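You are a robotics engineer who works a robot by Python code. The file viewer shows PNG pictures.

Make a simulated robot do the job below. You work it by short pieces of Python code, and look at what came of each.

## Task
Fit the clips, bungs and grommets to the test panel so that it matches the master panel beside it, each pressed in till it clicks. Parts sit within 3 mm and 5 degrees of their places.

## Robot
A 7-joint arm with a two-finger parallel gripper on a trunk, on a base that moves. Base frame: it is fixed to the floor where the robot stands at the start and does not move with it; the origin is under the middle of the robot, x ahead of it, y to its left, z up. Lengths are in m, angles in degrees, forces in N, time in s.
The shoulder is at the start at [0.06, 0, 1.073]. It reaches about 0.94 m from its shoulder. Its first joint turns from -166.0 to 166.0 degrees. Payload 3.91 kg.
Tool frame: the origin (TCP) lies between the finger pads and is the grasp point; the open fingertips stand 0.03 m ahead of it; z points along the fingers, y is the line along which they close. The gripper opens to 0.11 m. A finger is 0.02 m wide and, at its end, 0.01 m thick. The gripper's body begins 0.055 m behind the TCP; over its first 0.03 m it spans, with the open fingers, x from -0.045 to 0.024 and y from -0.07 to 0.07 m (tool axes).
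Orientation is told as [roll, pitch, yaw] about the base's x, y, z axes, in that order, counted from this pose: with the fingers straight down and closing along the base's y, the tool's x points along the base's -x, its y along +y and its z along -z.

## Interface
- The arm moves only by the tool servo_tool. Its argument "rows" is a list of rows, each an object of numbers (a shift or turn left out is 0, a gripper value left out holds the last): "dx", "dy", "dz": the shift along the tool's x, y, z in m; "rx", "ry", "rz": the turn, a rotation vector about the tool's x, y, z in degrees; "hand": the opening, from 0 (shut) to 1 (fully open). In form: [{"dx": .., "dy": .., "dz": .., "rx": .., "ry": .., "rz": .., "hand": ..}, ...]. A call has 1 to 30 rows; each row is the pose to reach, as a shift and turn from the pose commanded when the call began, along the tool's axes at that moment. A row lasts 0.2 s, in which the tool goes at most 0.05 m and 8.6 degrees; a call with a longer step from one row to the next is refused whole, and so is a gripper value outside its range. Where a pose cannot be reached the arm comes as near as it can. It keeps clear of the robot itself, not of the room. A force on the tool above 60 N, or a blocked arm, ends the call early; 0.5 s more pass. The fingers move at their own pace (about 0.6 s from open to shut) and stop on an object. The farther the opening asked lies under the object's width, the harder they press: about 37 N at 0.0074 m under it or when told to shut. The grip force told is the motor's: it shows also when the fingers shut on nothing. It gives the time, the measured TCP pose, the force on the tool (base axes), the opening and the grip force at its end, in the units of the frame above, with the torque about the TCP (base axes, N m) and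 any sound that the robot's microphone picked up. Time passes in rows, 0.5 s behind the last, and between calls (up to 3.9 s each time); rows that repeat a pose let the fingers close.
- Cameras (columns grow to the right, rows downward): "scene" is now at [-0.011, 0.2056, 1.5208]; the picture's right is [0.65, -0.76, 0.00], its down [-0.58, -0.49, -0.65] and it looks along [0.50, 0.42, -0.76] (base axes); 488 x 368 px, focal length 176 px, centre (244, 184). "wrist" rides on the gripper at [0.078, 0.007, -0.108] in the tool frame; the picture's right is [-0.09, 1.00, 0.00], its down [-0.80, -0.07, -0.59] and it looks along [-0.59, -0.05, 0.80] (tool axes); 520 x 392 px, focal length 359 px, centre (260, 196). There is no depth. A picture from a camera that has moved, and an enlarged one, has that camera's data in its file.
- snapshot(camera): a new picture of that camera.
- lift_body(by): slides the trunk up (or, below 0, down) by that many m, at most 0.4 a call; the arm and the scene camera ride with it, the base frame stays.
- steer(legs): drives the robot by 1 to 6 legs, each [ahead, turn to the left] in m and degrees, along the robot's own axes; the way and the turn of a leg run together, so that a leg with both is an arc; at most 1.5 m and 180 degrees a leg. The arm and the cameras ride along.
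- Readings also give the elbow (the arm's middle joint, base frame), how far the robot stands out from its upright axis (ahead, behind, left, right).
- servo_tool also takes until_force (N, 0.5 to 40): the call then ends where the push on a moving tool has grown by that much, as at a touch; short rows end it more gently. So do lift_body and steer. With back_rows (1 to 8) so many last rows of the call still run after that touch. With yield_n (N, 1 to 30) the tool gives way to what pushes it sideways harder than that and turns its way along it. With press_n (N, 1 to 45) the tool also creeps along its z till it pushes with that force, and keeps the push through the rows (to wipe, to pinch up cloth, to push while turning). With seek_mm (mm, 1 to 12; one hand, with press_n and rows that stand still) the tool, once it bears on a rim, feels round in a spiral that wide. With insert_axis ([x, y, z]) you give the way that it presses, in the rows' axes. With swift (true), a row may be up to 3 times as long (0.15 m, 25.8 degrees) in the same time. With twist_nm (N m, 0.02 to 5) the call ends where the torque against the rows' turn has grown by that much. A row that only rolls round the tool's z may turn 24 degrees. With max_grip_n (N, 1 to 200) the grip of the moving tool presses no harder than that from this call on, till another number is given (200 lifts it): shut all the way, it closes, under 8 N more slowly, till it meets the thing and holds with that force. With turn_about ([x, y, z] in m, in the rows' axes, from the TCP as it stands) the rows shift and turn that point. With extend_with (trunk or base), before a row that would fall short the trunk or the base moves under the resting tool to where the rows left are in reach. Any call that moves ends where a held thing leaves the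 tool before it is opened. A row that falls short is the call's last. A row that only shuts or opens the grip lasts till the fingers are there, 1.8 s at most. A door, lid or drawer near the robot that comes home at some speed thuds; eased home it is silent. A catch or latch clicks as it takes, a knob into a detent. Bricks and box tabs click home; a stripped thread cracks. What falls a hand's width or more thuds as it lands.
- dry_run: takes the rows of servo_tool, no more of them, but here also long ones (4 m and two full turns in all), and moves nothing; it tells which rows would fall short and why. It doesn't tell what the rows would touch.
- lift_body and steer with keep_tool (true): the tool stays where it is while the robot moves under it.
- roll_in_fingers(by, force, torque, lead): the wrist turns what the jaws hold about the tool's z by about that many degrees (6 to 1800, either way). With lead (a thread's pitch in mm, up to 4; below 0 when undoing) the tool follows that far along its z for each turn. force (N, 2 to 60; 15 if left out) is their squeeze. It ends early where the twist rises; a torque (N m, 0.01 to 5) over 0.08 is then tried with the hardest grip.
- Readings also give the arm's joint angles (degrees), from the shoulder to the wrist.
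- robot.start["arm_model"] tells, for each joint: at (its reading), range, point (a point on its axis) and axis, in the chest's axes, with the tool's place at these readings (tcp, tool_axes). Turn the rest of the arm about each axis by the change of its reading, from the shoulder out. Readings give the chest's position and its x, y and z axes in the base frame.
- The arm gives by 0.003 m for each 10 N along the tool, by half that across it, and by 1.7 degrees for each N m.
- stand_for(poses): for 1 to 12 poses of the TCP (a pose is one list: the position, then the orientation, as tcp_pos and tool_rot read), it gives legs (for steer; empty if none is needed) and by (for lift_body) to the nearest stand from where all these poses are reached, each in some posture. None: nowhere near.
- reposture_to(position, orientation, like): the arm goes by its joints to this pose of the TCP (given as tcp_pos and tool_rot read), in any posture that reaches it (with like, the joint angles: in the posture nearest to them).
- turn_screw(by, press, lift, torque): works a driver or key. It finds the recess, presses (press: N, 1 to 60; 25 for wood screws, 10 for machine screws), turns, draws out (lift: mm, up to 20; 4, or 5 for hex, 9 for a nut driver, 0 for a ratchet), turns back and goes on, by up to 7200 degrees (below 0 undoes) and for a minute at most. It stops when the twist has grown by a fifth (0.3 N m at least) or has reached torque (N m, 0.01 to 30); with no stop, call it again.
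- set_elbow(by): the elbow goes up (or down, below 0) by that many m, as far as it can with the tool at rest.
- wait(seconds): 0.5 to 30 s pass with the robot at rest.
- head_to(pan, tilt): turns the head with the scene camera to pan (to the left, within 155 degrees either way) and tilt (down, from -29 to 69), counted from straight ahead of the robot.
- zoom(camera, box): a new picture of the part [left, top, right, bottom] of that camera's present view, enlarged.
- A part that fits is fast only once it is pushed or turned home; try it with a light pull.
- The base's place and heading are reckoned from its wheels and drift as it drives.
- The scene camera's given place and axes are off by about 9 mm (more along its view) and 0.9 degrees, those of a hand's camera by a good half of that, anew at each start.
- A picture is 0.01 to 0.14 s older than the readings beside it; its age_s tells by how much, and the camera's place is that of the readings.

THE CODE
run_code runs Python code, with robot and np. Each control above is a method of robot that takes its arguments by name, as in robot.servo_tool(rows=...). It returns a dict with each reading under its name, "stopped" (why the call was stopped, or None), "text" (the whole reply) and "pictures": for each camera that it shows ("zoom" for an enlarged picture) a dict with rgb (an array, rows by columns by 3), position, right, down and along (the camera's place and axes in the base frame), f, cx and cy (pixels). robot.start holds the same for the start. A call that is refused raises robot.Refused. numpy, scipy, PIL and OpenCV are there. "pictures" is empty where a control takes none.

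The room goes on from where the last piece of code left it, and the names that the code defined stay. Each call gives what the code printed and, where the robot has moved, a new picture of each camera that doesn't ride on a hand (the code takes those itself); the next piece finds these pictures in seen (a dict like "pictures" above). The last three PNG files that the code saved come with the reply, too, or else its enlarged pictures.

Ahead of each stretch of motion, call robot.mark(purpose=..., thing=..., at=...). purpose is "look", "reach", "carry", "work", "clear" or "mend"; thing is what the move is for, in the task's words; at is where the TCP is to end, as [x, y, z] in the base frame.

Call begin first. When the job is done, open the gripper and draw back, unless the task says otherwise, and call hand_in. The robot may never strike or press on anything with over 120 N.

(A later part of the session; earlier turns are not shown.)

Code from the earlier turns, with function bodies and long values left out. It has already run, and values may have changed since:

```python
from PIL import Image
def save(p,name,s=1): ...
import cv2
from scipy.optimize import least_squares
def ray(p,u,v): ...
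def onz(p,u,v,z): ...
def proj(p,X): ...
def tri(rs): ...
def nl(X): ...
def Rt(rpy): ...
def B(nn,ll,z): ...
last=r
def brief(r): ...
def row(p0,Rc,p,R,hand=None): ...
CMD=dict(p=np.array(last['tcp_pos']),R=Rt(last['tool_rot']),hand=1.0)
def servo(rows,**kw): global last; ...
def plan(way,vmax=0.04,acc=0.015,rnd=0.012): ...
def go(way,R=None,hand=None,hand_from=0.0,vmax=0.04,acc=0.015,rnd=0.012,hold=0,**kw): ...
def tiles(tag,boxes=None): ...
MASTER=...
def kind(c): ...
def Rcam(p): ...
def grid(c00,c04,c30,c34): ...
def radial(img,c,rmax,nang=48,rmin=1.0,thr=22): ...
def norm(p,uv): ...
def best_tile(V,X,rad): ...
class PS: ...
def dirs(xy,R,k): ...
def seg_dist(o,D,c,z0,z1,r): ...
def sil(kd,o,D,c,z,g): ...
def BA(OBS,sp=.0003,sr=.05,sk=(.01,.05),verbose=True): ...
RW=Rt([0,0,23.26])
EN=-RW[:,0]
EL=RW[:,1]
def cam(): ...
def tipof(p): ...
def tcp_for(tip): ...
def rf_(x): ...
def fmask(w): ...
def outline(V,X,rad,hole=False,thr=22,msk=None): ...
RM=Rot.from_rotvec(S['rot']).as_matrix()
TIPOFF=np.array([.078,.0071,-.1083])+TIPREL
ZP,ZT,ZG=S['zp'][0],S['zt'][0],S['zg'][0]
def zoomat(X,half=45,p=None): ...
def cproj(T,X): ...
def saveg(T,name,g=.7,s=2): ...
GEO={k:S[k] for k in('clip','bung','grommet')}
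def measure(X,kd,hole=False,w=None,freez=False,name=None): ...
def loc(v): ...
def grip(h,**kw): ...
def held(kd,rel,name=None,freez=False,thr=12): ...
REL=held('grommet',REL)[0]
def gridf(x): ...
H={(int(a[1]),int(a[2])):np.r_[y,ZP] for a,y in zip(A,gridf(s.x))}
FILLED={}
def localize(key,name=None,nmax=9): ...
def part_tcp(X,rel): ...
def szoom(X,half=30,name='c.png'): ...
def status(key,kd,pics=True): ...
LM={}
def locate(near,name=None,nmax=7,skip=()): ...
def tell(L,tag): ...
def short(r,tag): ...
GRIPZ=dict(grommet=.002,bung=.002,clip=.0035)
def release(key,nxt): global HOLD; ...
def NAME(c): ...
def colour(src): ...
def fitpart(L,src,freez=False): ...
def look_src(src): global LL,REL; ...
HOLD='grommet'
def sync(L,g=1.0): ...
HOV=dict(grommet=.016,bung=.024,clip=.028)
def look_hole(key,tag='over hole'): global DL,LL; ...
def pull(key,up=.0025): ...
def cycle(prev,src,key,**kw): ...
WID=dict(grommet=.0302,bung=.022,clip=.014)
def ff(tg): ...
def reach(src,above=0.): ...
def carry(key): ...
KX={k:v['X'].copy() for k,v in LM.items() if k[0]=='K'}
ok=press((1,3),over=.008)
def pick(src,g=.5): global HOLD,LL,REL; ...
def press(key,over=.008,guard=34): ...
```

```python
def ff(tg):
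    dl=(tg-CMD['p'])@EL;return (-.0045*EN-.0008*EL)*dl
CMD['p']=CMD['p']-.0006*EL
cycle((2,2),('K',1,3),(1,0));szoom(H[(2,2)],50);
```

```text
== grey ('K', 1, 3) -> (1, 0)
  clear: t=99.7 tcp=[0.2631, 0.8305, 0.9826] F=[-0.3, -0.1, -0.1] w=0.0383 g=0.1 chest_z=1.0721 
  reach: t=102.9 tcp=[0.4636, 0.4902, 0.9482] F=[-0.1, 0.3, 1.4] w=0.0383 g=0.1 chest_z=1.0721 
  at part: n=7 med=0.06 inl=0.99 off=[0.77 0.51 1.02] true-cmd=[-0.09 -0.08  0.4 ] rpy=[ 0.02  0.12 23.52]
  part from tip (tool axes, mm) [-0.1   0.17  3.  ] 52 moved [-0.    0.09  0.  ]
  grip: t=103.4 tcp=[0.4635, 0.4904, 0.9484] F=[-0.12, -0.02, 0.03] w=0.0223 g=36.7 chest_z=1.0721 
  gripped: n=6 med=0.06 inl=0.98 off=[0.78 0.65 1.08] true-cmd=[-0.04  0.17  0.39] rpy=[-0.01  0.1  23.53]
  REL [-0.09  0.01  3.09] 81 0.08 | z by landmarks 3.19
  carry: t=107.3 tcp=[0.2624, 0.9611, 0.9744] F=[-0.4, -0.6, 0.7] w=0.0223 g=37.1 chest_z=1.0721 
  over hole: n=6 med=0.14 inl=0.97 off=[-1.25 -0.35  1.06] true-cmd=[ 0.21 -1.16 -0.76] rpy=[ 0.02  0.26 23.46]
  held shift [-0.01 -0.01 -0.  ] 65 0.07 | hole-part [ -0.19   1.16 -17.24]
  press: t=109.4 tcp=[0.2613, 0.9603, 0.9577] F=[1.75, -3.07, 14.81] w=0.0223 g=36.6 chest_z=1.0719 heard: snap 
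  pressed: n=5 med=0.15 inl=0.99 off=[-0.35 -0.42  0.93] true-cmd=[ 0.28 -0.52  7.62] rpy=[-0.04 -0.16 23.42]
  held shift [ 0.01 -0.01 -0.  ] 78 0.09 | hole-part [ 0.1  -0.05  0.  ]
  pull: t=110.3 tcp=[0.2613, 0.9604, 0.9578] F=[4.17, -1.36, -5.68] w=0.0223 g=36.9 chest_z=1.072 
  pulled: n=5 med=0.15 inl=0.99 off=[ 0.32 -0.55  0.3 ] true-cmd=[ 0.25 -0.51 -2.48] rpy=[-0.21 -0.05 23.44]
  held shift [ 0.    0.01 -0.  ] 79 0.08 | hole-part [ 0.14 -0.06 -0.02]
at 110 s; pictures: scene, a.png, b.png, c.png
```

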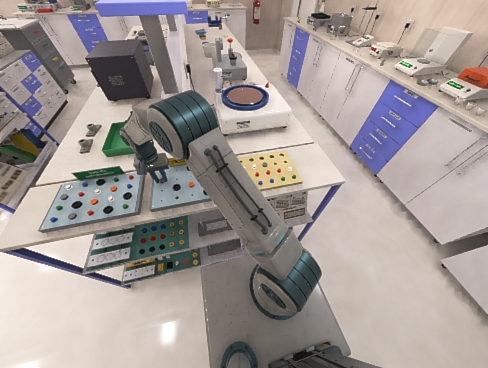

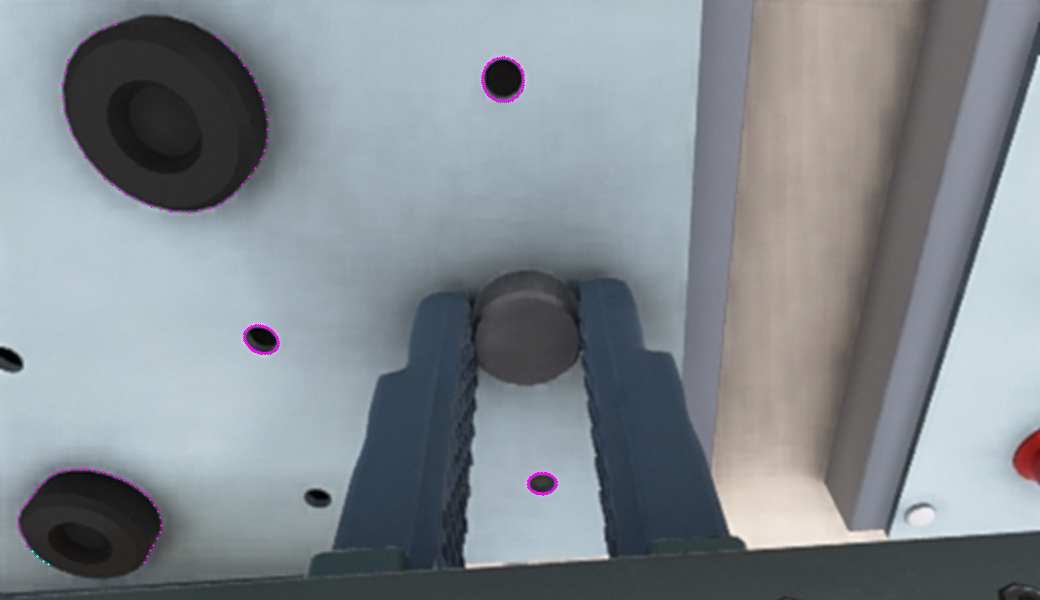

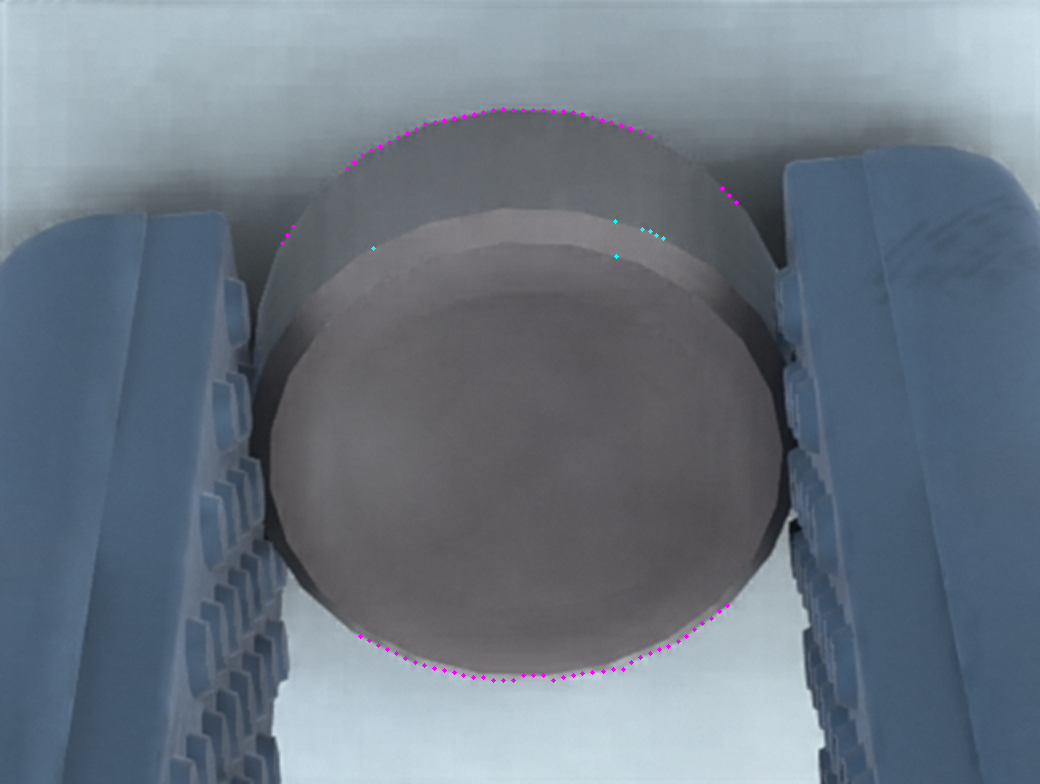

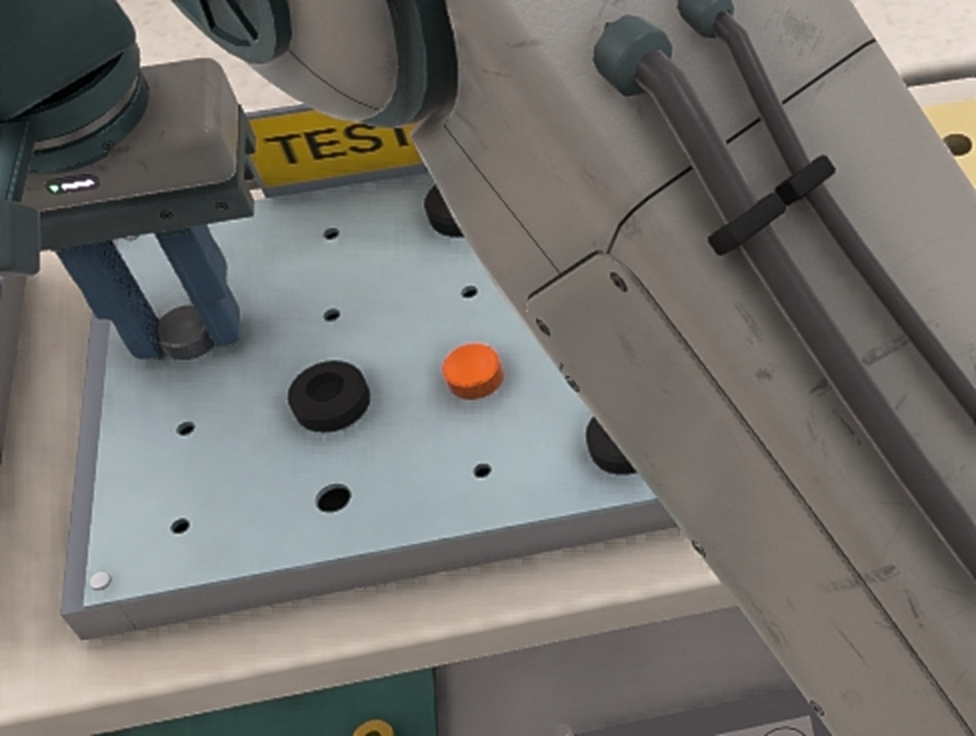

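```python
def press(key,over=.008,guard=34):
    kd=HOLD;dl=DL*[.88,.88,1]-.0001*EN;sync(LL,.5);c0=CMD['p'].copy()
    robot.mark(purpose='work',thing=NAME(MASTER[key[0]][key[1]]),at=(c0+dl).tolist())
    r=go([c0+[dl[0],dl[1],-.002],c0+dl+[0,0,-over]],vmax=.004,acc=.004,rnd=.0008,hold=2,until_force=guard);short(r,'press');CMD['R']=RW
    rel=look_hole(key,'pressed')
    return ('snap' in r['text'] or 'click' in r['text']) and not r['stopped'] and abs(DL[2])<.0009 and np.linalg.norm(DL[:2])<.001
cycle((1,0),('K',1,2),(3,1));szoom(H[(2,2)],50);
```

```text
== grey ('K', 1, 2) -> (3, 1)
  clear: t=112.5 tcp=[0.2603, 0.9629, 0.9828] F=[0.0, -0.6, 1.6] w=0.0384 g=0.0 chest_z=1.0729 
  reach: t=116.0 tcp=[0.4409, 0.5376, 0.9484] F=[0.2, -0.4, 0.0] w=0.0384 g=0.0 chest_z=1.0729 
  at part: n=7 med=0.06 inl=0.98 off=[-0.94 -0.19  1.05] true-cmd=[-1.57 -0.12 -0.63] rpy=[-0.07  0.3  23.47]
  part from tip (tool axes, mm) [-1.55  0.16  1.96] 50 moved [-0.03  0.04  0.  ]
  grip: t=116.5 tcp=[0.4414, 0.5378, 0.9484] F=[0.18, -0.31, 0.25] w=0.0225 g=36.8 chest_z=1.0729 
  gripped: n=6 med=0.05 inl=1.00 off=[-0.91 -0.17  1.12] true-cmd=[-0.23 -0.05 -0.25] rpy=[-0.07  0.31 23.48]
  REL [-0.86 -0.01  2.  ] 82 0.1 | z by landmarks 2.03
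  carry: t=119.9 tcp=[0.1919, 0.8664, 0.9754] F=[0.1, 0.6, 0.2] w=0.0225 g=37.0 chest_z=1.0729 
  over hole: n=5 med=0.15 inl=1.00 off=[0.22 0.34 1.28] true-cmd=[0.29 1.54 1.04] rpy=[-0.08  0.26 23.39]
  held shift [0.05 0.01 0.  ] 48 0.1 | hole-part [ -0.28  -1.54 -19.04]
  press: t=122.0 tcp=[0.1919, 0.866, 0.9548] F=[-1.07, -0.97, 16.71] w=0.0225 g=36.9 chest_z=1.0722 heard: snap 
  pressed: n=5 med=0.16 inl=1.00 off=[-0.52 -0.09 -1.12] true-cmd=[0.25 0.56 8.44] rpy=[ 0.05  0.2  23.4 ]
  held shift [-0.03  0.03 -0.  ] 73 0.08 | hole-part [-0.04  0.02  0.08]
  pull: t=123.1 tcp=[0.192, 0.866, 0.9548] F=[-0.2, 2.09, -7.84] w=0.0225 g=37.0 chest_z=1.0731 
  pulled: n=5 med=0.16 inl=1.00 off=[-0.52 -0.04 -1.08] true-cmd=[ 0.26  0.56 -2.47] rpy=[-0.    0.35 23.4 ]
  held shift [-0.03  0.04 -0.  ] 76 0.08 | hole-part [-0.04  0.03  0.05]
at 123 s; pictures: scene, a.png, b.png, c.png
```

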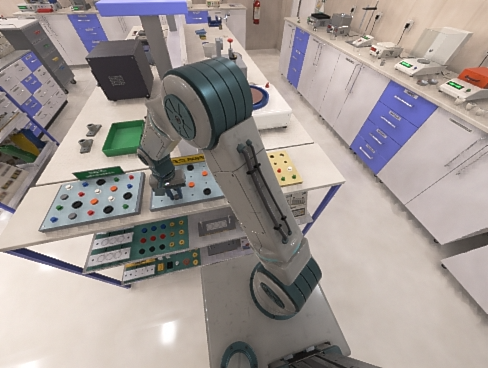

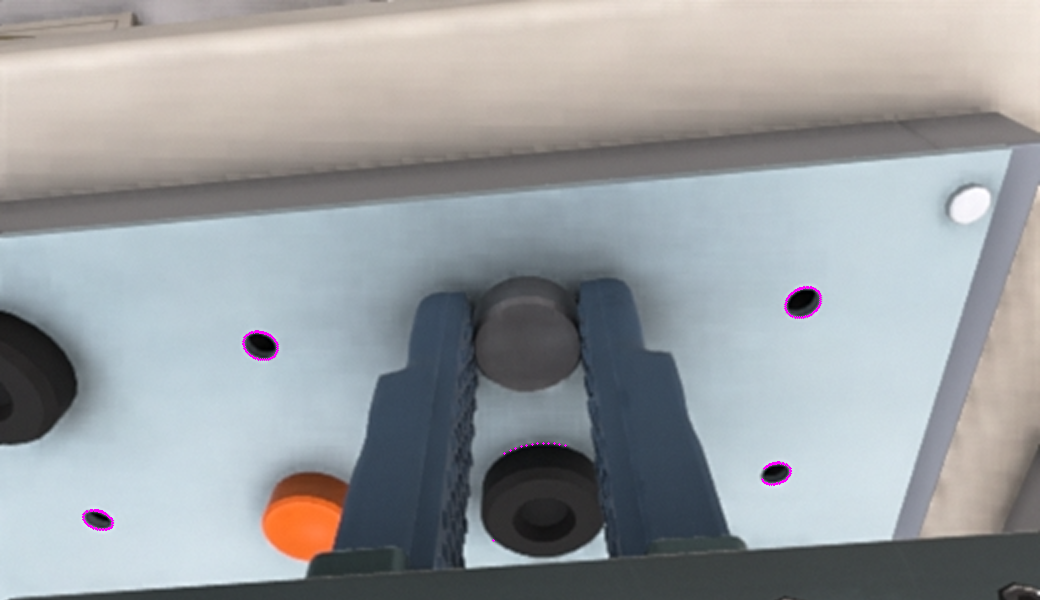

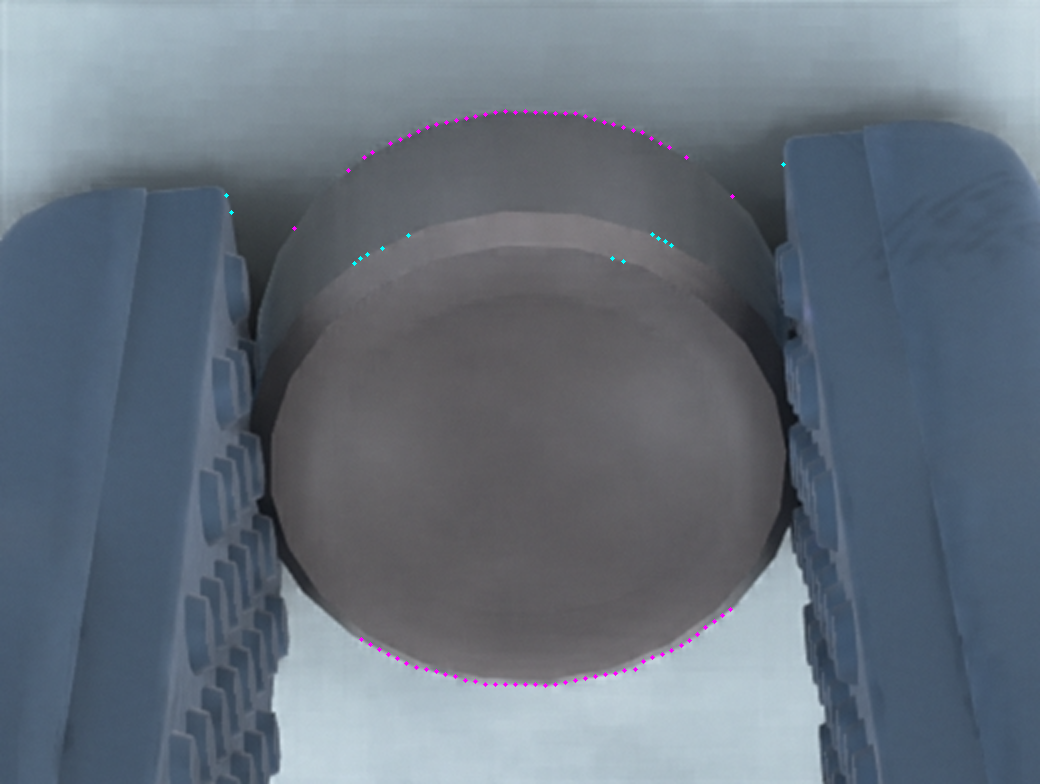

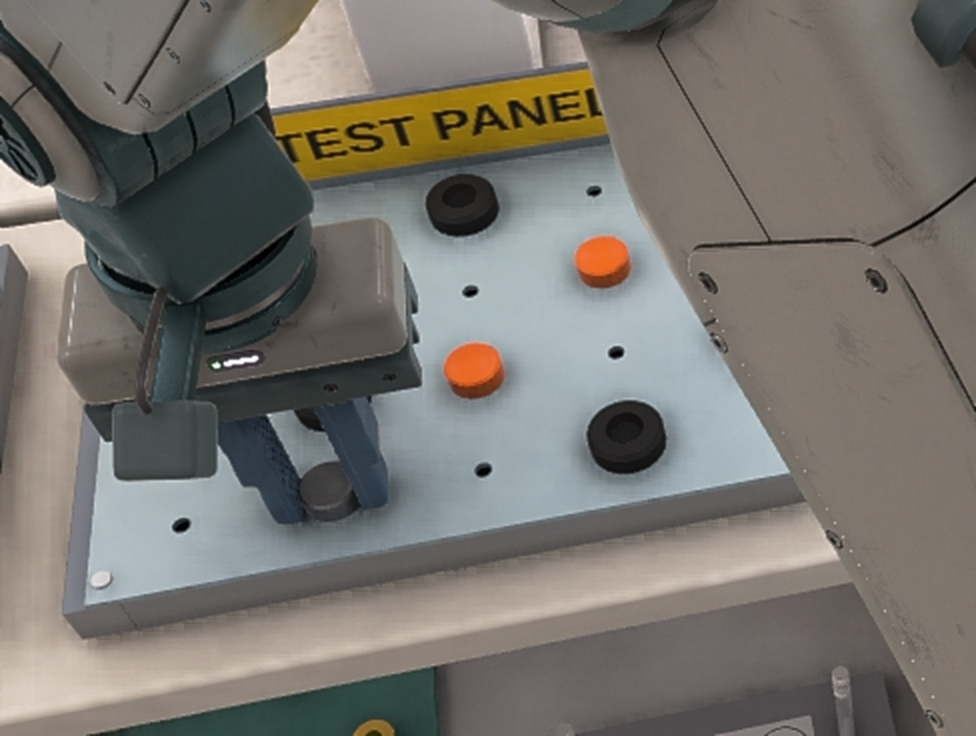

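```python
GRIPZ['clip']=.0034
release((3,1),None)
reach(('K',1,1))
def pocket(k,r0):
    X=KX[k];T=zoomat(X,44);dist=(X-T['position'])@T['along']
    pts=radial(T['rgb'],cproj(T,X),(r0+.004)*T['f']/dist,nang=90,thr=12);D=dirs(norm(T,pts),LL['Rc'],[0,0])
    s=least_squares(lambda x:1e3*seg_dist(LL['o'],D,x[:2],ZT,ZT,x[2]),[*X[:2],r0],x_scale=1e-3,loss='cauchy',f_scale=.3)
    print(k,loc(np.r_[s.x[:2],ZT]-X),s.x[2],np.median(np.abs(s.fun)));return s.x
pocket(('K',1,2),.0078)
save(zoomat(LM[('K',1,1)]['X']+[0,0,.004],60),'b.png',2)
save(zoomat(LM[('K',1,0)]['X']+[0,0,.004],44),'c.png',2)
```

```text
clear: t=124.9 tcp=[0.1936, 0.8649, 0.9826] F=[0.2, 0.2, 0.1] w=0.0385 g=0.1 chest_z=1.0728 
  reach: t=127.8 tcp=[0.4224, 0.5852, 0.949] F=[0.1, 0.7, 0.3] w=0.0322 g=0.0 chest_z=1.0729 
  at part: n=7 med=0.06 inl=1.00 off=[0.03 0.91 0.73] true-cmd=[-0.9  -0.34 -0.34] rpy=[ 0.04  0.29 23.47]
  part from tip (tool axes, mm) [-0.98  0.25  3.06] 49 moved [ 0.06 -0.09  0.  ]
('K', 1, 2) [0.03 0.06 0.  ] 0.00795827128587154 0.024323481418487246
at 128 s; pictures: scene, a.png, b.png, c.png
```

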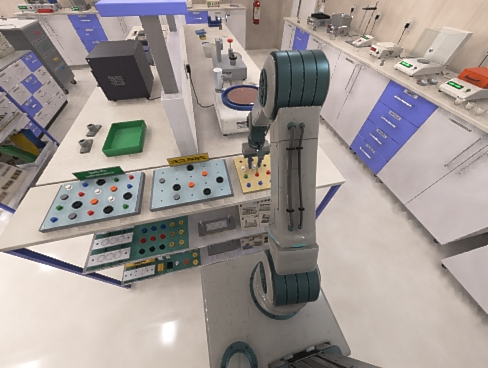

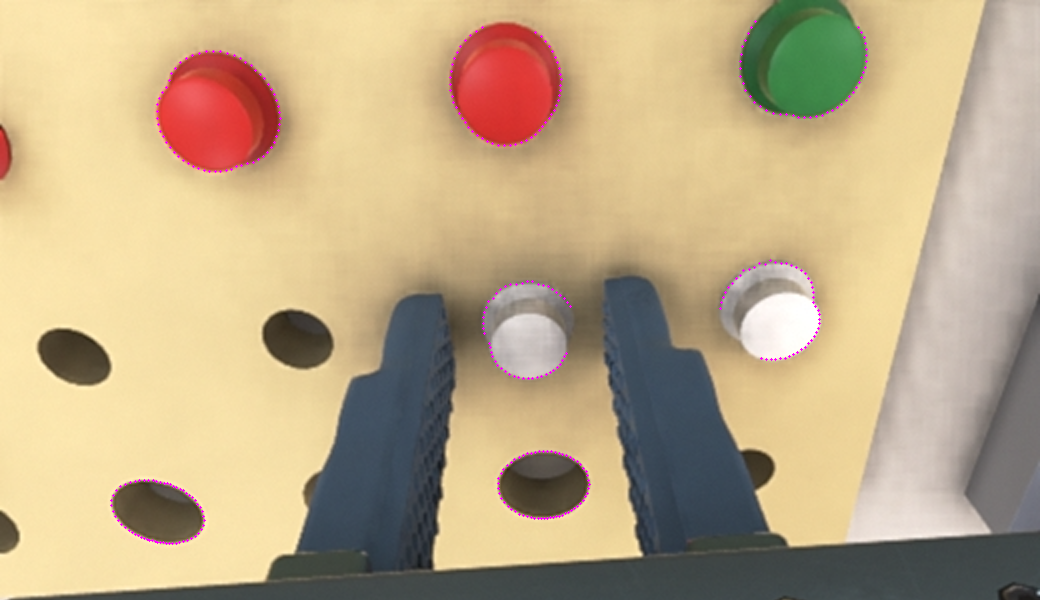

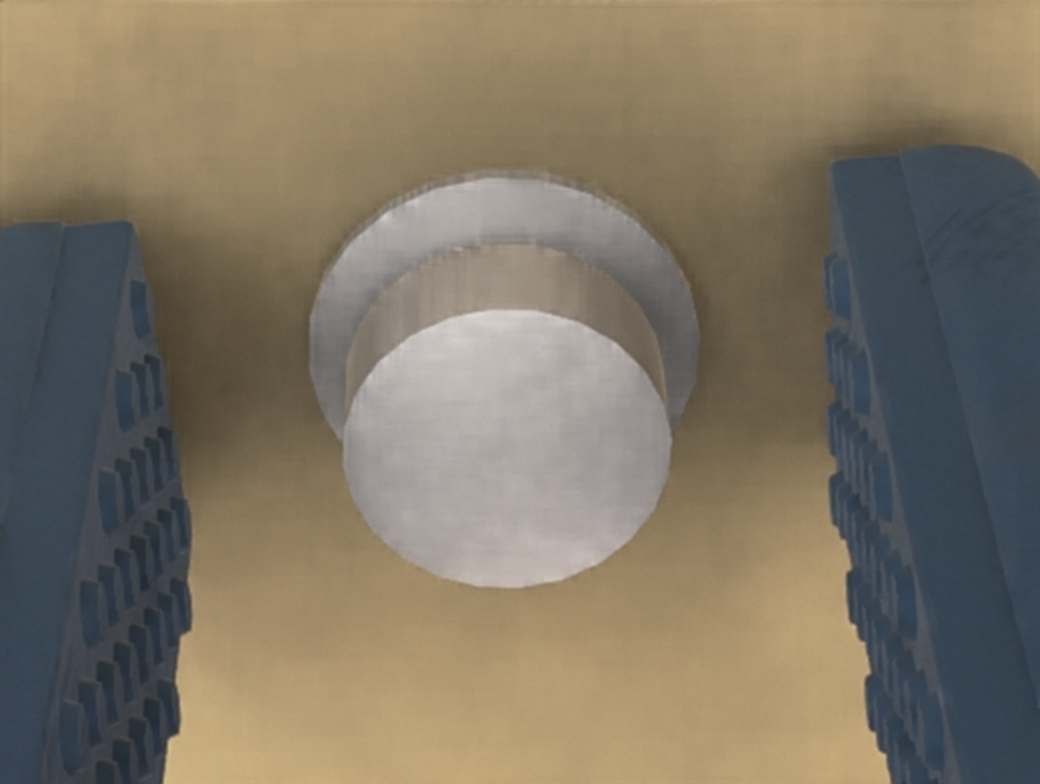

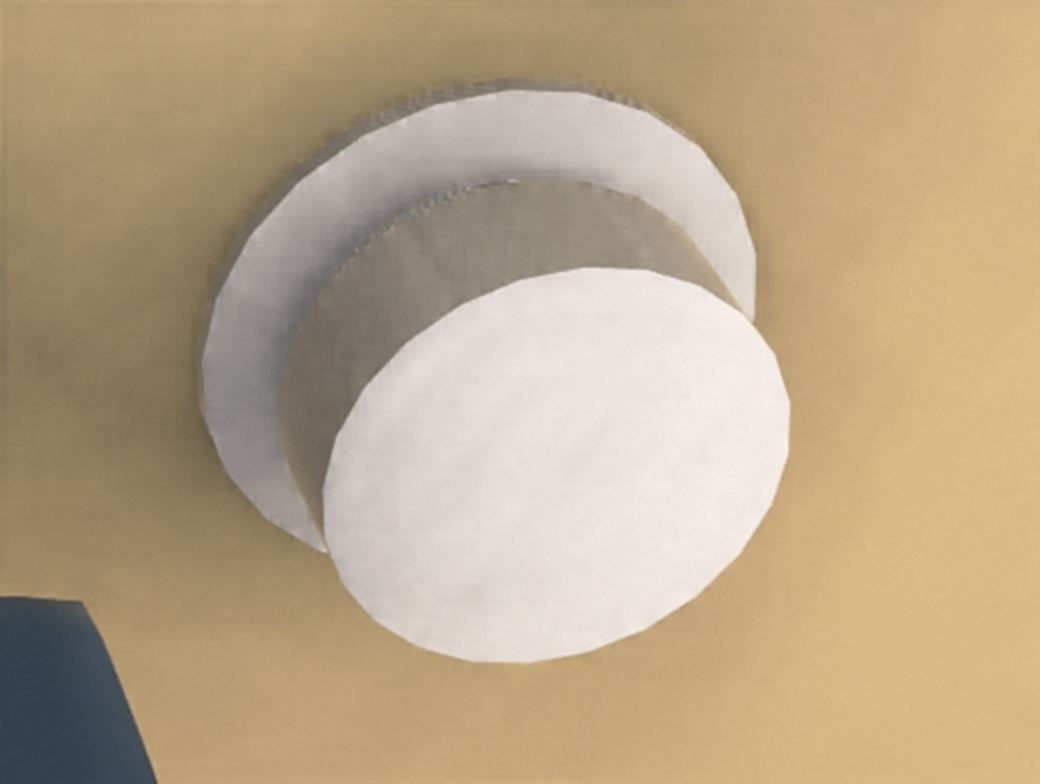

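```python
for k in [('K',0,0),('K',1,2),('K',1,3),('K',1,4)]: LM[k]=dict(X=KX[k],kd=None,r=.00795)
def held(kd,rel,name=None,freez=False,thr=12):
    p=cam();tp,R=tipof(p);X=tp+R@rel;Xc=X+[0,0,.004];rad=GEO[kd][0]+(.003 if kd=='clip' else .0045)
    dist=(Xc-p['position'])@p['along'];T=zoomat(Xc,max(44,rad/dist*359*1.4),p)
    pts=radial(T['rgb'],cproj(T,Xc),rad*T['f']/dist,nang=240,thr=thr);xy=norm(T,pts)
    o=T['position'];D=dirs(xy,Rcam(T)@RM,[0,0])
    a=o+D*((Xc[2]-o[2])/D[:,2:3])-Xc;ang=np.degrees(np.arctan2(np.abs(a@EL),-(a@EN)))
    ok=((ang<37)|(ang>150)) if kd=='clip' else ((ang<50)|(ang>145));D=D[ok];pts=pts[ok]
    e=lambda x:1e3*sil(kd,o,D,x[:2],x[2] if freez else X[2],GEO[kd])
    best=None
    for d0 in(0,-.001,.001):
        x0=X+d0*EN
        s=least_squares(e,x0 if freez else x0[:2],x_scale=1e-3,loss='cauchy',f_scale=.2)
        if best is None or s.cost<best.cost-1e-6:best=s
    s=best;inl=np.abs(s.fun)<.5
    if name:
        vis=cv2.resize(T['rgb'],None,fx=2,fy=2,interpolation=cv2.INTER_CUBIC)
        for q,g_ in zip(pts,inl): cv2.circle(vis,(int(q[0]*2),int(q[1]*2)),2,(255,0,255) if g_ else (0,255,255),-1)
        Image.fromarray(vis).save(name)
    Y=s.x if freez else np.r_[s.x,X[2]]
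    return R.T@(Y-tp),int(inl.sum()),float(np.sqrt(np.mean(s.fun[inl]**2))) if inl.any() else 9
pick(('K',1,1))
assert abs(last['width']-.0145)<.0015
HOV['clip']=.024
carry((1,2));szoom(H[(1,2)]+[0,0,.01],25);
```

```text
grip: t=128.4 tcp=[0.422, 0.5852, 0.949] F=[0.3, 0.29, -0.05] w=0.0143 g=36.9 chest_z=1.0729 
  gripped: n=7 med=0.04 inl=1.00 off=[-0.01  0.82  0.79] true-cmd=[-0.86 -0.02 -0.06] rpy=[ 0.05  0.25 23.48]
  REL [-1.44 -0.02  3.11] 96 0.09 | z by landmarks 3.18
  carry: t=131.3 tcp=[0.3093, 0.8507, 0.9824] F=[-0.3, 0.0, -0.5] w=0.0143 g=36.9 chest_z=1.0729 
  over hole: n=7 med=0.16 inl=1.00 off=[-0.21  0.04  0.53] true-cmd=[ 1.48 -0.43  0.58] rpy=[ 0.11  0.25 23.49]
  held shift [-0.07  0.   -0.  ] 42 0.21 | hole-part [ -1.46   0.42 -24.57]
at 131 s; pictures: scene, a.png, b.png, c.png
```

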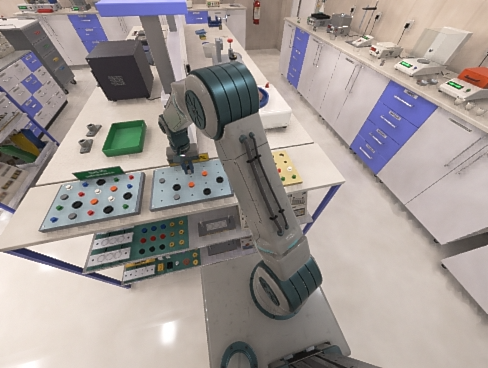

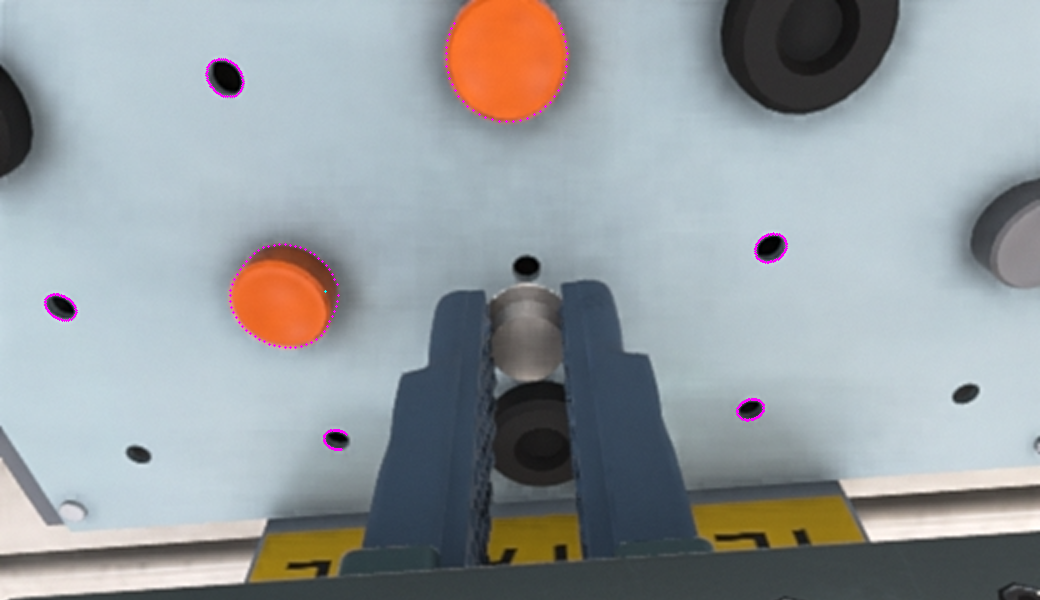

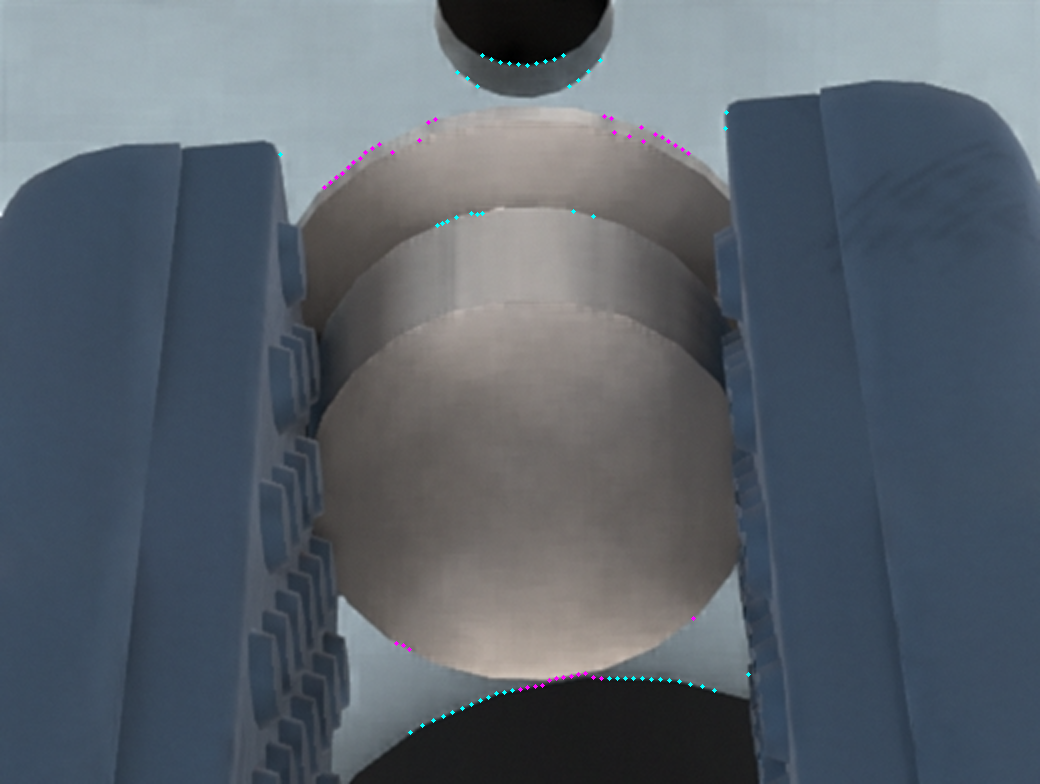

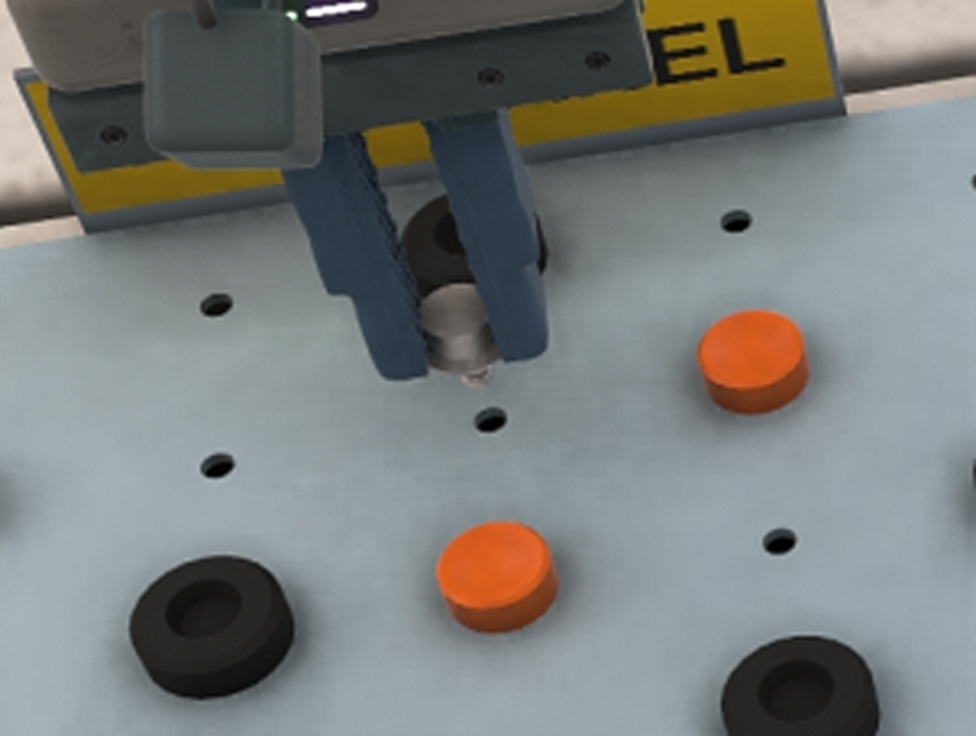

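```python
ok=press((1,2),over=.008,guard=28);print(ok)
if ok: print(pull((1,2),up=.0022))
szoom(H[(1,2)]+[0,0,.01],25);
```

```text
press: t=133.8 tcp=[0.3073, 0.8497, 0.9568] F=[-1.41, -1.79, 20.22] w=0.0143 g=36.9 chest_z=1.0731 heard: snap 
  pressed: n=7 med=0.14 inl=0.98 off=[0.19 0.45 1.17] true-cmd=[ 0.83 -0.18  8.15] rpy=[ 0.12  0.   23.46]
  held shift [-0.   -0.01 -0.  ] 95 0.17 | hole-part [-0.18  0.01  0.13]
True
  pull: t=134.7 tcp=[0.3073, 0.8497, 0.9569] F=[1.99, -0.15, -1.64] w=0.0143 g=36.8 chest_z=1.0728 
  pulled: n=7 med=0.14 inl=0.99 off=[0.17 0.43 1.2 ] true-cmd=[ 0.82 -0.18 -2.16] rpy=[ 0.07  0.07 23.46]
  held shift [-0.   -0.03 -0.  ] 92 0.17 | hole-part [-0.17  0.02  0.09]
True
at 135 s; pictures: scene, a.png, b.png, c.png
```

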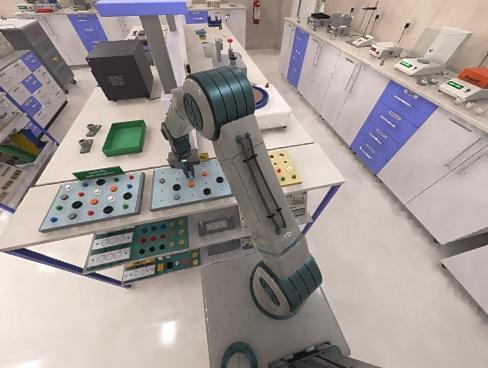

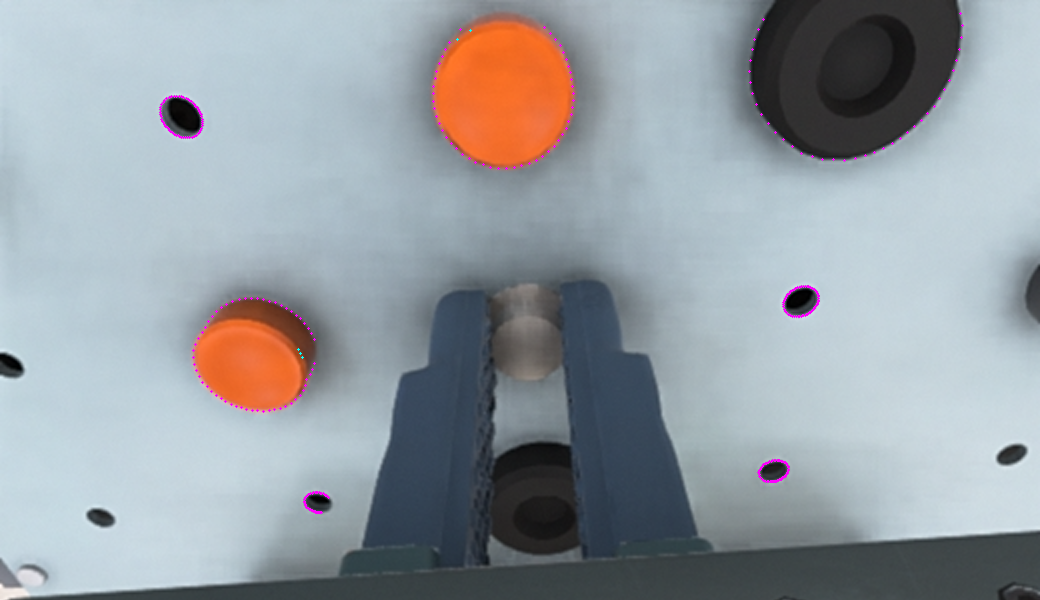

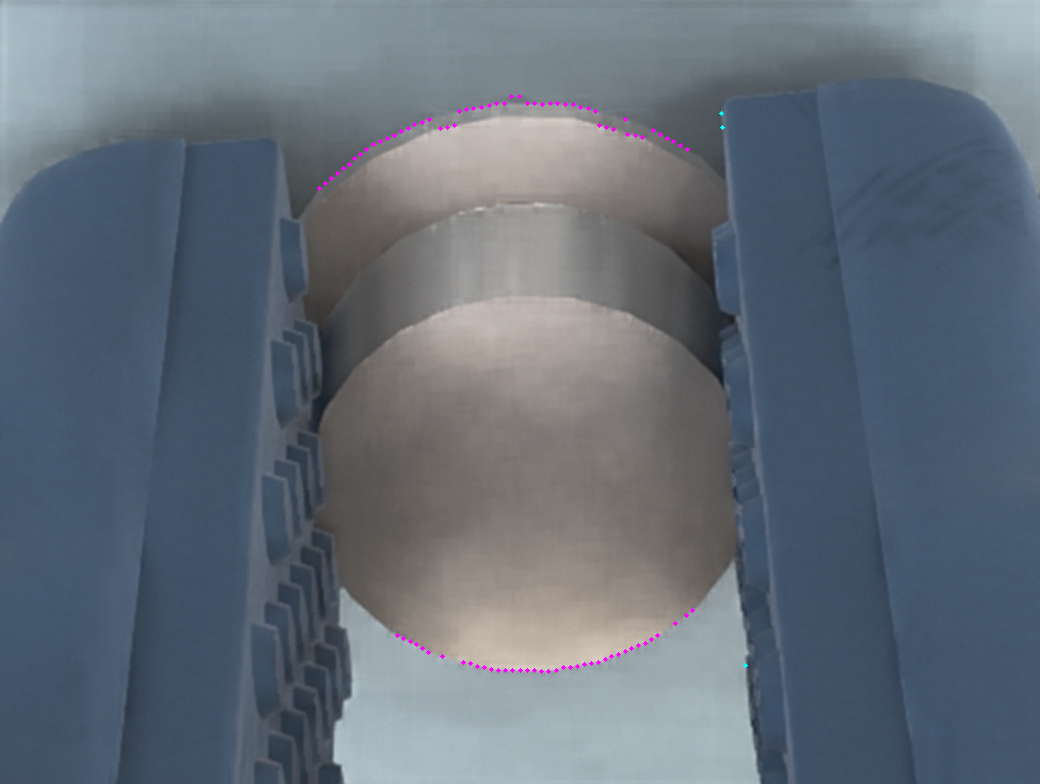

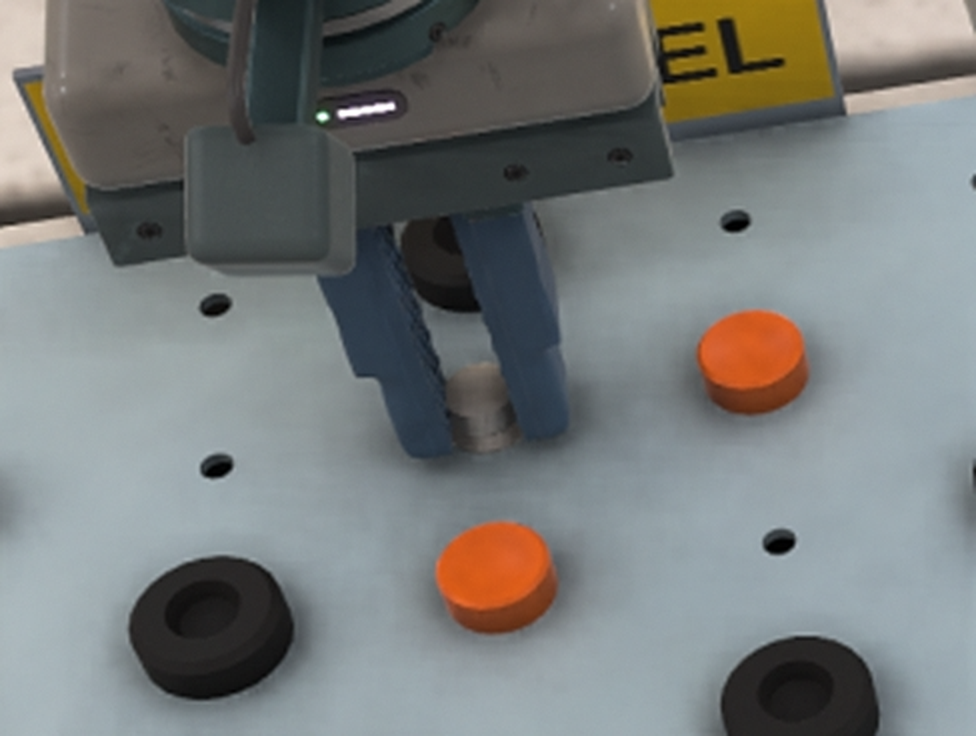

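```python
import os
HOV['clip']=.021;WID['clip']=.0144
RPK=[None]
def cycle(prev,src,key,**kw):
    assert colour(src)==MASTER[key[0]][key[1]] and key not in FILLED and key!=prev
    print('==',colour(src),src,'->',key)
    release(prev,None)
    rel,ni=reach(src);assert ni>=20 and LL['inl']>.7 and np.abs(rel[:2]).max()<.004,'check reach'
    if RPK[0] is None:
        RPK[0]=pocket(('K',1,1),.0045)[2];LM[('K',1,1)]=dict(X=KX[('K',1,1)],kd=None,r=RPK[0])
    pick(src);assert abs(last['width']-WID[HOLD])<.0015,'check grip'
    LM[src]=dict(X=KX[src],kd=None,r=RPK[0])
    rel=carry(key);assert LL['n']>=2 and LL['inl']>.7 and np.linalg.norm(DL[:2])<.0045 and np.linalg.norm(rel-REL)<.0006,'check carry'
    assert press(key,**kw),'check press'
    assert pull(key,up=.003),'check pull'
def overview():
    for f_ in('a.png','b.png'):
        if os.path.exists(f_): os.remove(f_)
    Image.fromarray(LL['vis']).resize((780,450)).save('d.png')
cycle((1,2),('K',1,0),(0,0),guard=30);overview()
```

```text
== white ('K', 1, 0) -> (0, 0)
  clear: t=136.2 tcp=[0.3067, 0.851, 0.9814] F=[-0.1, -0.6, -0.5] w=0.0323 g=0.0 chest_z=1.073 
  reach: t=138.7 tcp=[0.4016, 0.6333, 0.9477] F=[-0.2, 0.6, 0.7] w=0.0323 g=0.1 chest_z=1.073 
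  at part: n=7 med=0.05 inl=1.00 off=[0.73 0.6  1.52] true-cmd=[ 0.53 -0.11 -0.48] rpy=[ 0.04  0.09 23.47]
  part from tip (tool axes, mm) [0.56 0.14 2.92] 46 moved [-0.04  0.04  0.  ]
('K', 1, 1) [-0.15 -0.04  0.  ] 0.004485693936766485 0.01664950355086169
  grip: t=139.2 tcp=[0.4018, 0.6334, 0.9474] F=[0.36, 0.03, 0.08] w=0.0145 g=36.9 chest_z=1.073 
  gripped: n=7 med=0.06 inl=1.00 off=[0.88 0.65 1.5 ] true-cmd=[ 0.46  0.01 -0.51] rpy=[ 0.03  0.13 23.46]
  REL [ 0.69 -0.02  2.79] 97 0.26 | z by landmarks 2.65
  carry: t=142.5 tcp=[0.3079, 0.9819, 0.9779] F=[0.1, 0.4, 0.3] w=0.0145 g=36.6 chest_z=1.073 
  over hole: n=3 med=0.17 inl=0.96 off=[-1.04 -0.01  0.07] true-cmd=[-0.04  0.9   0.69] rpy=[ 0.19  0.08 23.48]
  held shift [-0.02 -0.04 -0.  ] 68 0.18 | hole-part [  0.05  -0.9  -21.69]
  press: t=144.8 tcp=[0.3081, 0.981, 0.9558] F=[2.43, -0.9, 15.81] w=0.0145 g=37.6 chest_z=1.0725 heard: snap 
  pressed: n=3 med=0.17 inl=0.96 off=[ 0.26 -0.46  0.08] true-cmd=[0.53 0.16 7.56] rpy=[ 0.19 -0.29 23.44]
  held shift [-0.05  0.01  0.  ] 85 0.19 | hole-part [-0.46  0.18  0.79]
  pull: t=145.7 tcp=[0.3082, 0.9811, 0.9558] F=[2.67, -1.73, -4.23] w=0.0145 g=36.9 chest_z=1.0728 
  pulled: n=3 med=0.14 inl=0.97 off=[-0.06 -0.89  0.89] true-cmd=[ 0.53  0.22 -3.11] rpy=[-0.04 -0.05 23.45]
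  held shift [-0.06  0.03 -0.  ] 84 0.19 | hole-part [-0.45  0.13  0.89]
at 146 s; pictures: scene, d.png
```

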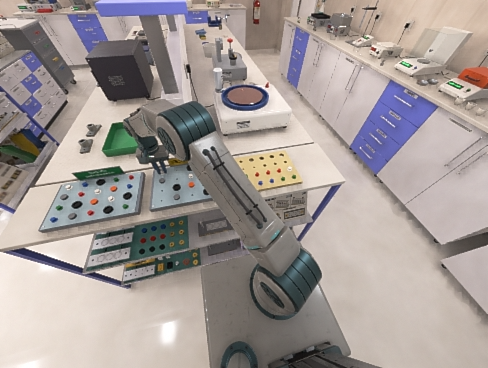

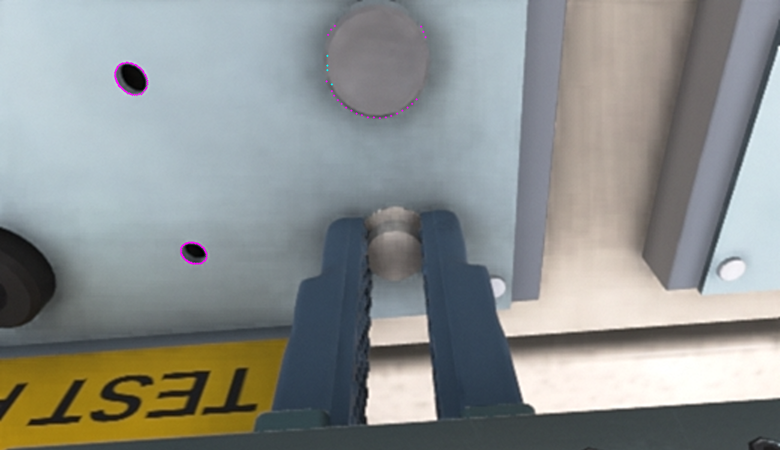

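```python
for k,L,xy in LL['ob']:
    if L['r']: print(k,np.mean(seg_dist(LL['o'],dirs(xy,LL['Rc'],[0,0]),L['X'][:2],ZP,ZP,L['r'])))
for k,L in LM.items():
    if k[0]=='H' and L['r']: L['r0']=L['r']
dr=np.mean([np.mean(seg_dist(LL['o'],dirs(xy,LL['Rc'],[0,0]),L['X'][:2],ZP,ZP,L['r'])) for k,L,xy in LL['ob'] if L['r']])
for k,L in LM.items():
    if k[0]=='H' and L['r']: L['r']+=dr
def press(key,over=.008,guard=30):
    kd=HOLD;dl=DL*[.88,.88,1]-.0001*EN;sync(LL,.5);c0=CMD['p'].copy()
    robot.mark(purpose='work',thing=NAME(MASTER[key[0]][key[1]]),at=(c0+dl).tolist())
    r=go([c0+[dl[0],dl[1],-.002],c0+dl+[0,0,-over]],vmax=.004,acc=.004,rnd=.0008,hold=2,until_force=guard);short(r,'press');CMD['R']=RW
    rel=look_hole(key,'pressed')
    return ('snap' in r['text'] or 'click' in r['text']) and not r['stopped'] and -.0009<DL[2]<.0015 and np.linalg.norm(DL[:2])<.001
def pull(key,up=.003):
    dz=(LL['tip']-CMD['p']-RW@TIPOFF)[2]+up;z0=DL[2]
    robot.mark(purpose='work',thing=NAME(MASTER[key[0]][key[1]])+' (light pull check)',at=[float(v) for v in last['tcp_pos']])
    r=go(CMD['p']+[0,0,dz],vmax=.006,acc=.009,hold=2);short(r,'pull')
    look_hole(key,'pulled')
    return r['mean force'][2]<-1.5 and abs(DL[2]-z0)<.0005
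cycle((0,0),('K',2,4),(2,3))
cycle((2,3),('K',2,3),(0,4));overview()
```

```text
('H', 0, 1) 0.00015803437453186265
('H', 1, 1) 0.00017552865476151082
== white ('K', 2, 4) -> (2, 3)
  clear: t=147.5 tcp=[0.306, 0.9785, 0.9805] F=[0.2, -0.5, 0.3] w=0.0324 g=0.0 chest_z=1.073 
  reach: t=151.6 tcp=[0.4376, 0.4225, 0.9502] F=[0.1, -0.1, 0.5] w=0.0324 g=0.0 chest_z=1.073 
  at part: n=6 med=0.03 inl=1.00 off=[0.18 0.16 0.5 ] true-cmd=[ 0.39 -0.41  0.29] rpy=[ 0.09 -0.04 23.45]
  part from tip (tool axes, mm) [0.45 0.38 3.69] 47 moved [-0.06 -0.03  0.  ]
  grip: t=152.1 tcp=[0.4377, 0.4226, 0.9501] F=[-0.11, 0.17, -0.15] w=0.0143 g=37.1 chest_z=1.073 
  gripped: n=6 med=0.03 inl=1.00 off=[0.1  0.3  0.46] true-cmd=[ 0.25 -0.16  0.14] rpy=[ 0.06 -0.06 23.45]
  REL [ 0.46 -0.03  3.69] 92 0.14 | z by landmarks 3.68
  carry: t=155.5 tcp=[0.2864, 0.7753, 0.9779] F=[0.2, -0.1, -0.1] w=0.0143 g=37.3 chest_z=1.073 
  over hole: n=7 med=0.05 inl=0.99 off=[-0.18  0.43  1.45] true-cmd=[-1.01  0.19 -0.39] rpy=[-0.01 -0.01 23.41]
  held shift [-0.06  0.04 -0.  ] 83 0.15 | hole-part [  1.01  -0.19 -20.61]
  press: t=157.7 tcp=[0.2866, 0.7759, 0.9576] F=[-0.92, -0.76, 16.8] w=0.0143 g=37.0 chest_z=1.0716 heard: snap 
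  pressed: n=7 med=0.04 inl=0.98 off=[-0.12 -0.16  0.03] true-cmd=[-0.15  0.07  7.67] rpy=[ 0.02 -0.14 23.41]
  held shift [-0.07  0.01  0.  ] 89 0.19 | hole-part [-0.14  0.    0.14]
  pull: t=158.6 tcp=[0.2866, 0.776, 0.9577] F=[-0.51, 0.24, -5.37] w=0.0143 g=36.6 chest_z=1.0729 
  pulled: n=7 med=0.04 inl=0.98 off=[-0.17 -0.18 -0.03] true-cmd=[-0.15  0.07 -2.98] rpy=[-0.02 -0.05 23.41]
  held shift [-0.02  0.    0.  ] 91 0.14 | hole-part [-0.14  0.01  0.12]
== red ('K', 2, 3) -> (0, 4)
  clear: t=160.4 tcp=[0.2882, 0.7757, 0.9813] F=[-0.7, 0.1, -0.4] w=0.0325 g=0.0 chest_z=1.073 
  reach: t=163.3 tcp=[0.4162, 0.4707, 0.9496] F=[-0.4, 0.6, -0.5] w=0.0325 g=0.1 chest_z=1.0731 
  at part: n=7 med=0.05 inl=1.00 off=[0.42 0.   0.34] true-cmd=[-0.9   0.44 -0.17] rpy=[-0.09 -0.03 23.46]
  part from tip (tool axes, mm) [-0.95 -0.44  3.24] 52 moved [0.05 0.01 0.  ]
  grip: t=163.8 tcp=[0.416, 0.4713, 0.9499] F=[0.02, -0.23, 0.54] w=0.0146 g=36.8 chest_z=1.0731 
  gripped: n=7 med=0.04 inl=1.00 off=[-0.04 -1.06  0.76] true-cmd=[0.33 0.04 0.18] rpy=[-0.03 -0.06 23.49]
  REL [-0.32 -0.02  3.37] 101 0.07 | z by landmarks 3.5
  carry: t=166.7 tcp=[0.4013, 0.7604, 0.9776] F=[0.3, -0.5, 0.2] w=0.0146 g=37.0 chest_z=1.0731 
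  over hole: n=3 med=0.03 inl=1.00 off=[0.5  0.99 0.47] true-cmd=[0.24 0.76 0.36] rpy=[ 0.01 -0.02 23.42]
  held shift [-0.01  0.02  0.  ] 84 0.13 | hole-part [ -0.24  -0.76 -21.36]
  press: t=169.0 tcp=[0.4019, 0.76, 0.9578] F=[-1.48, -0.95, 17.98] w=0.0146 g=37.3 chest_z=1.0723 heard: snap 
  pressed: n=4 med=0.04 inl=1.00 off=[ 1.09  0.86 -0.1 ] true-cmd=[0.14 0.27 8.38] rpy=[ 0.08 -0.32 23.45]
  held shift [ 0.02  0.01 -0.  ] 101 0.06 | hole-part [ 0.03  0.02 -0.2 ]
  pull: t=170.1 tcp=[0.402, 0.7601, 0.9579] F=[-0.39, -0.42, -6.8] w=0.0146 g=37.3 chest_z=1.0724 
  pulled: n=4 med=0.04 inl=0.99 off=[-0.49 -0.    1.28] true-cmd=[ 0.15  0.27 -2.98] rpy=[ 0.06  0.01 23.42]
  held shift [-0.01  0.01  0.  ] 101 0.06 | hole-part [ 0.04  0.01 -0.22]
at 170 s; pictures: scene, d.png
```

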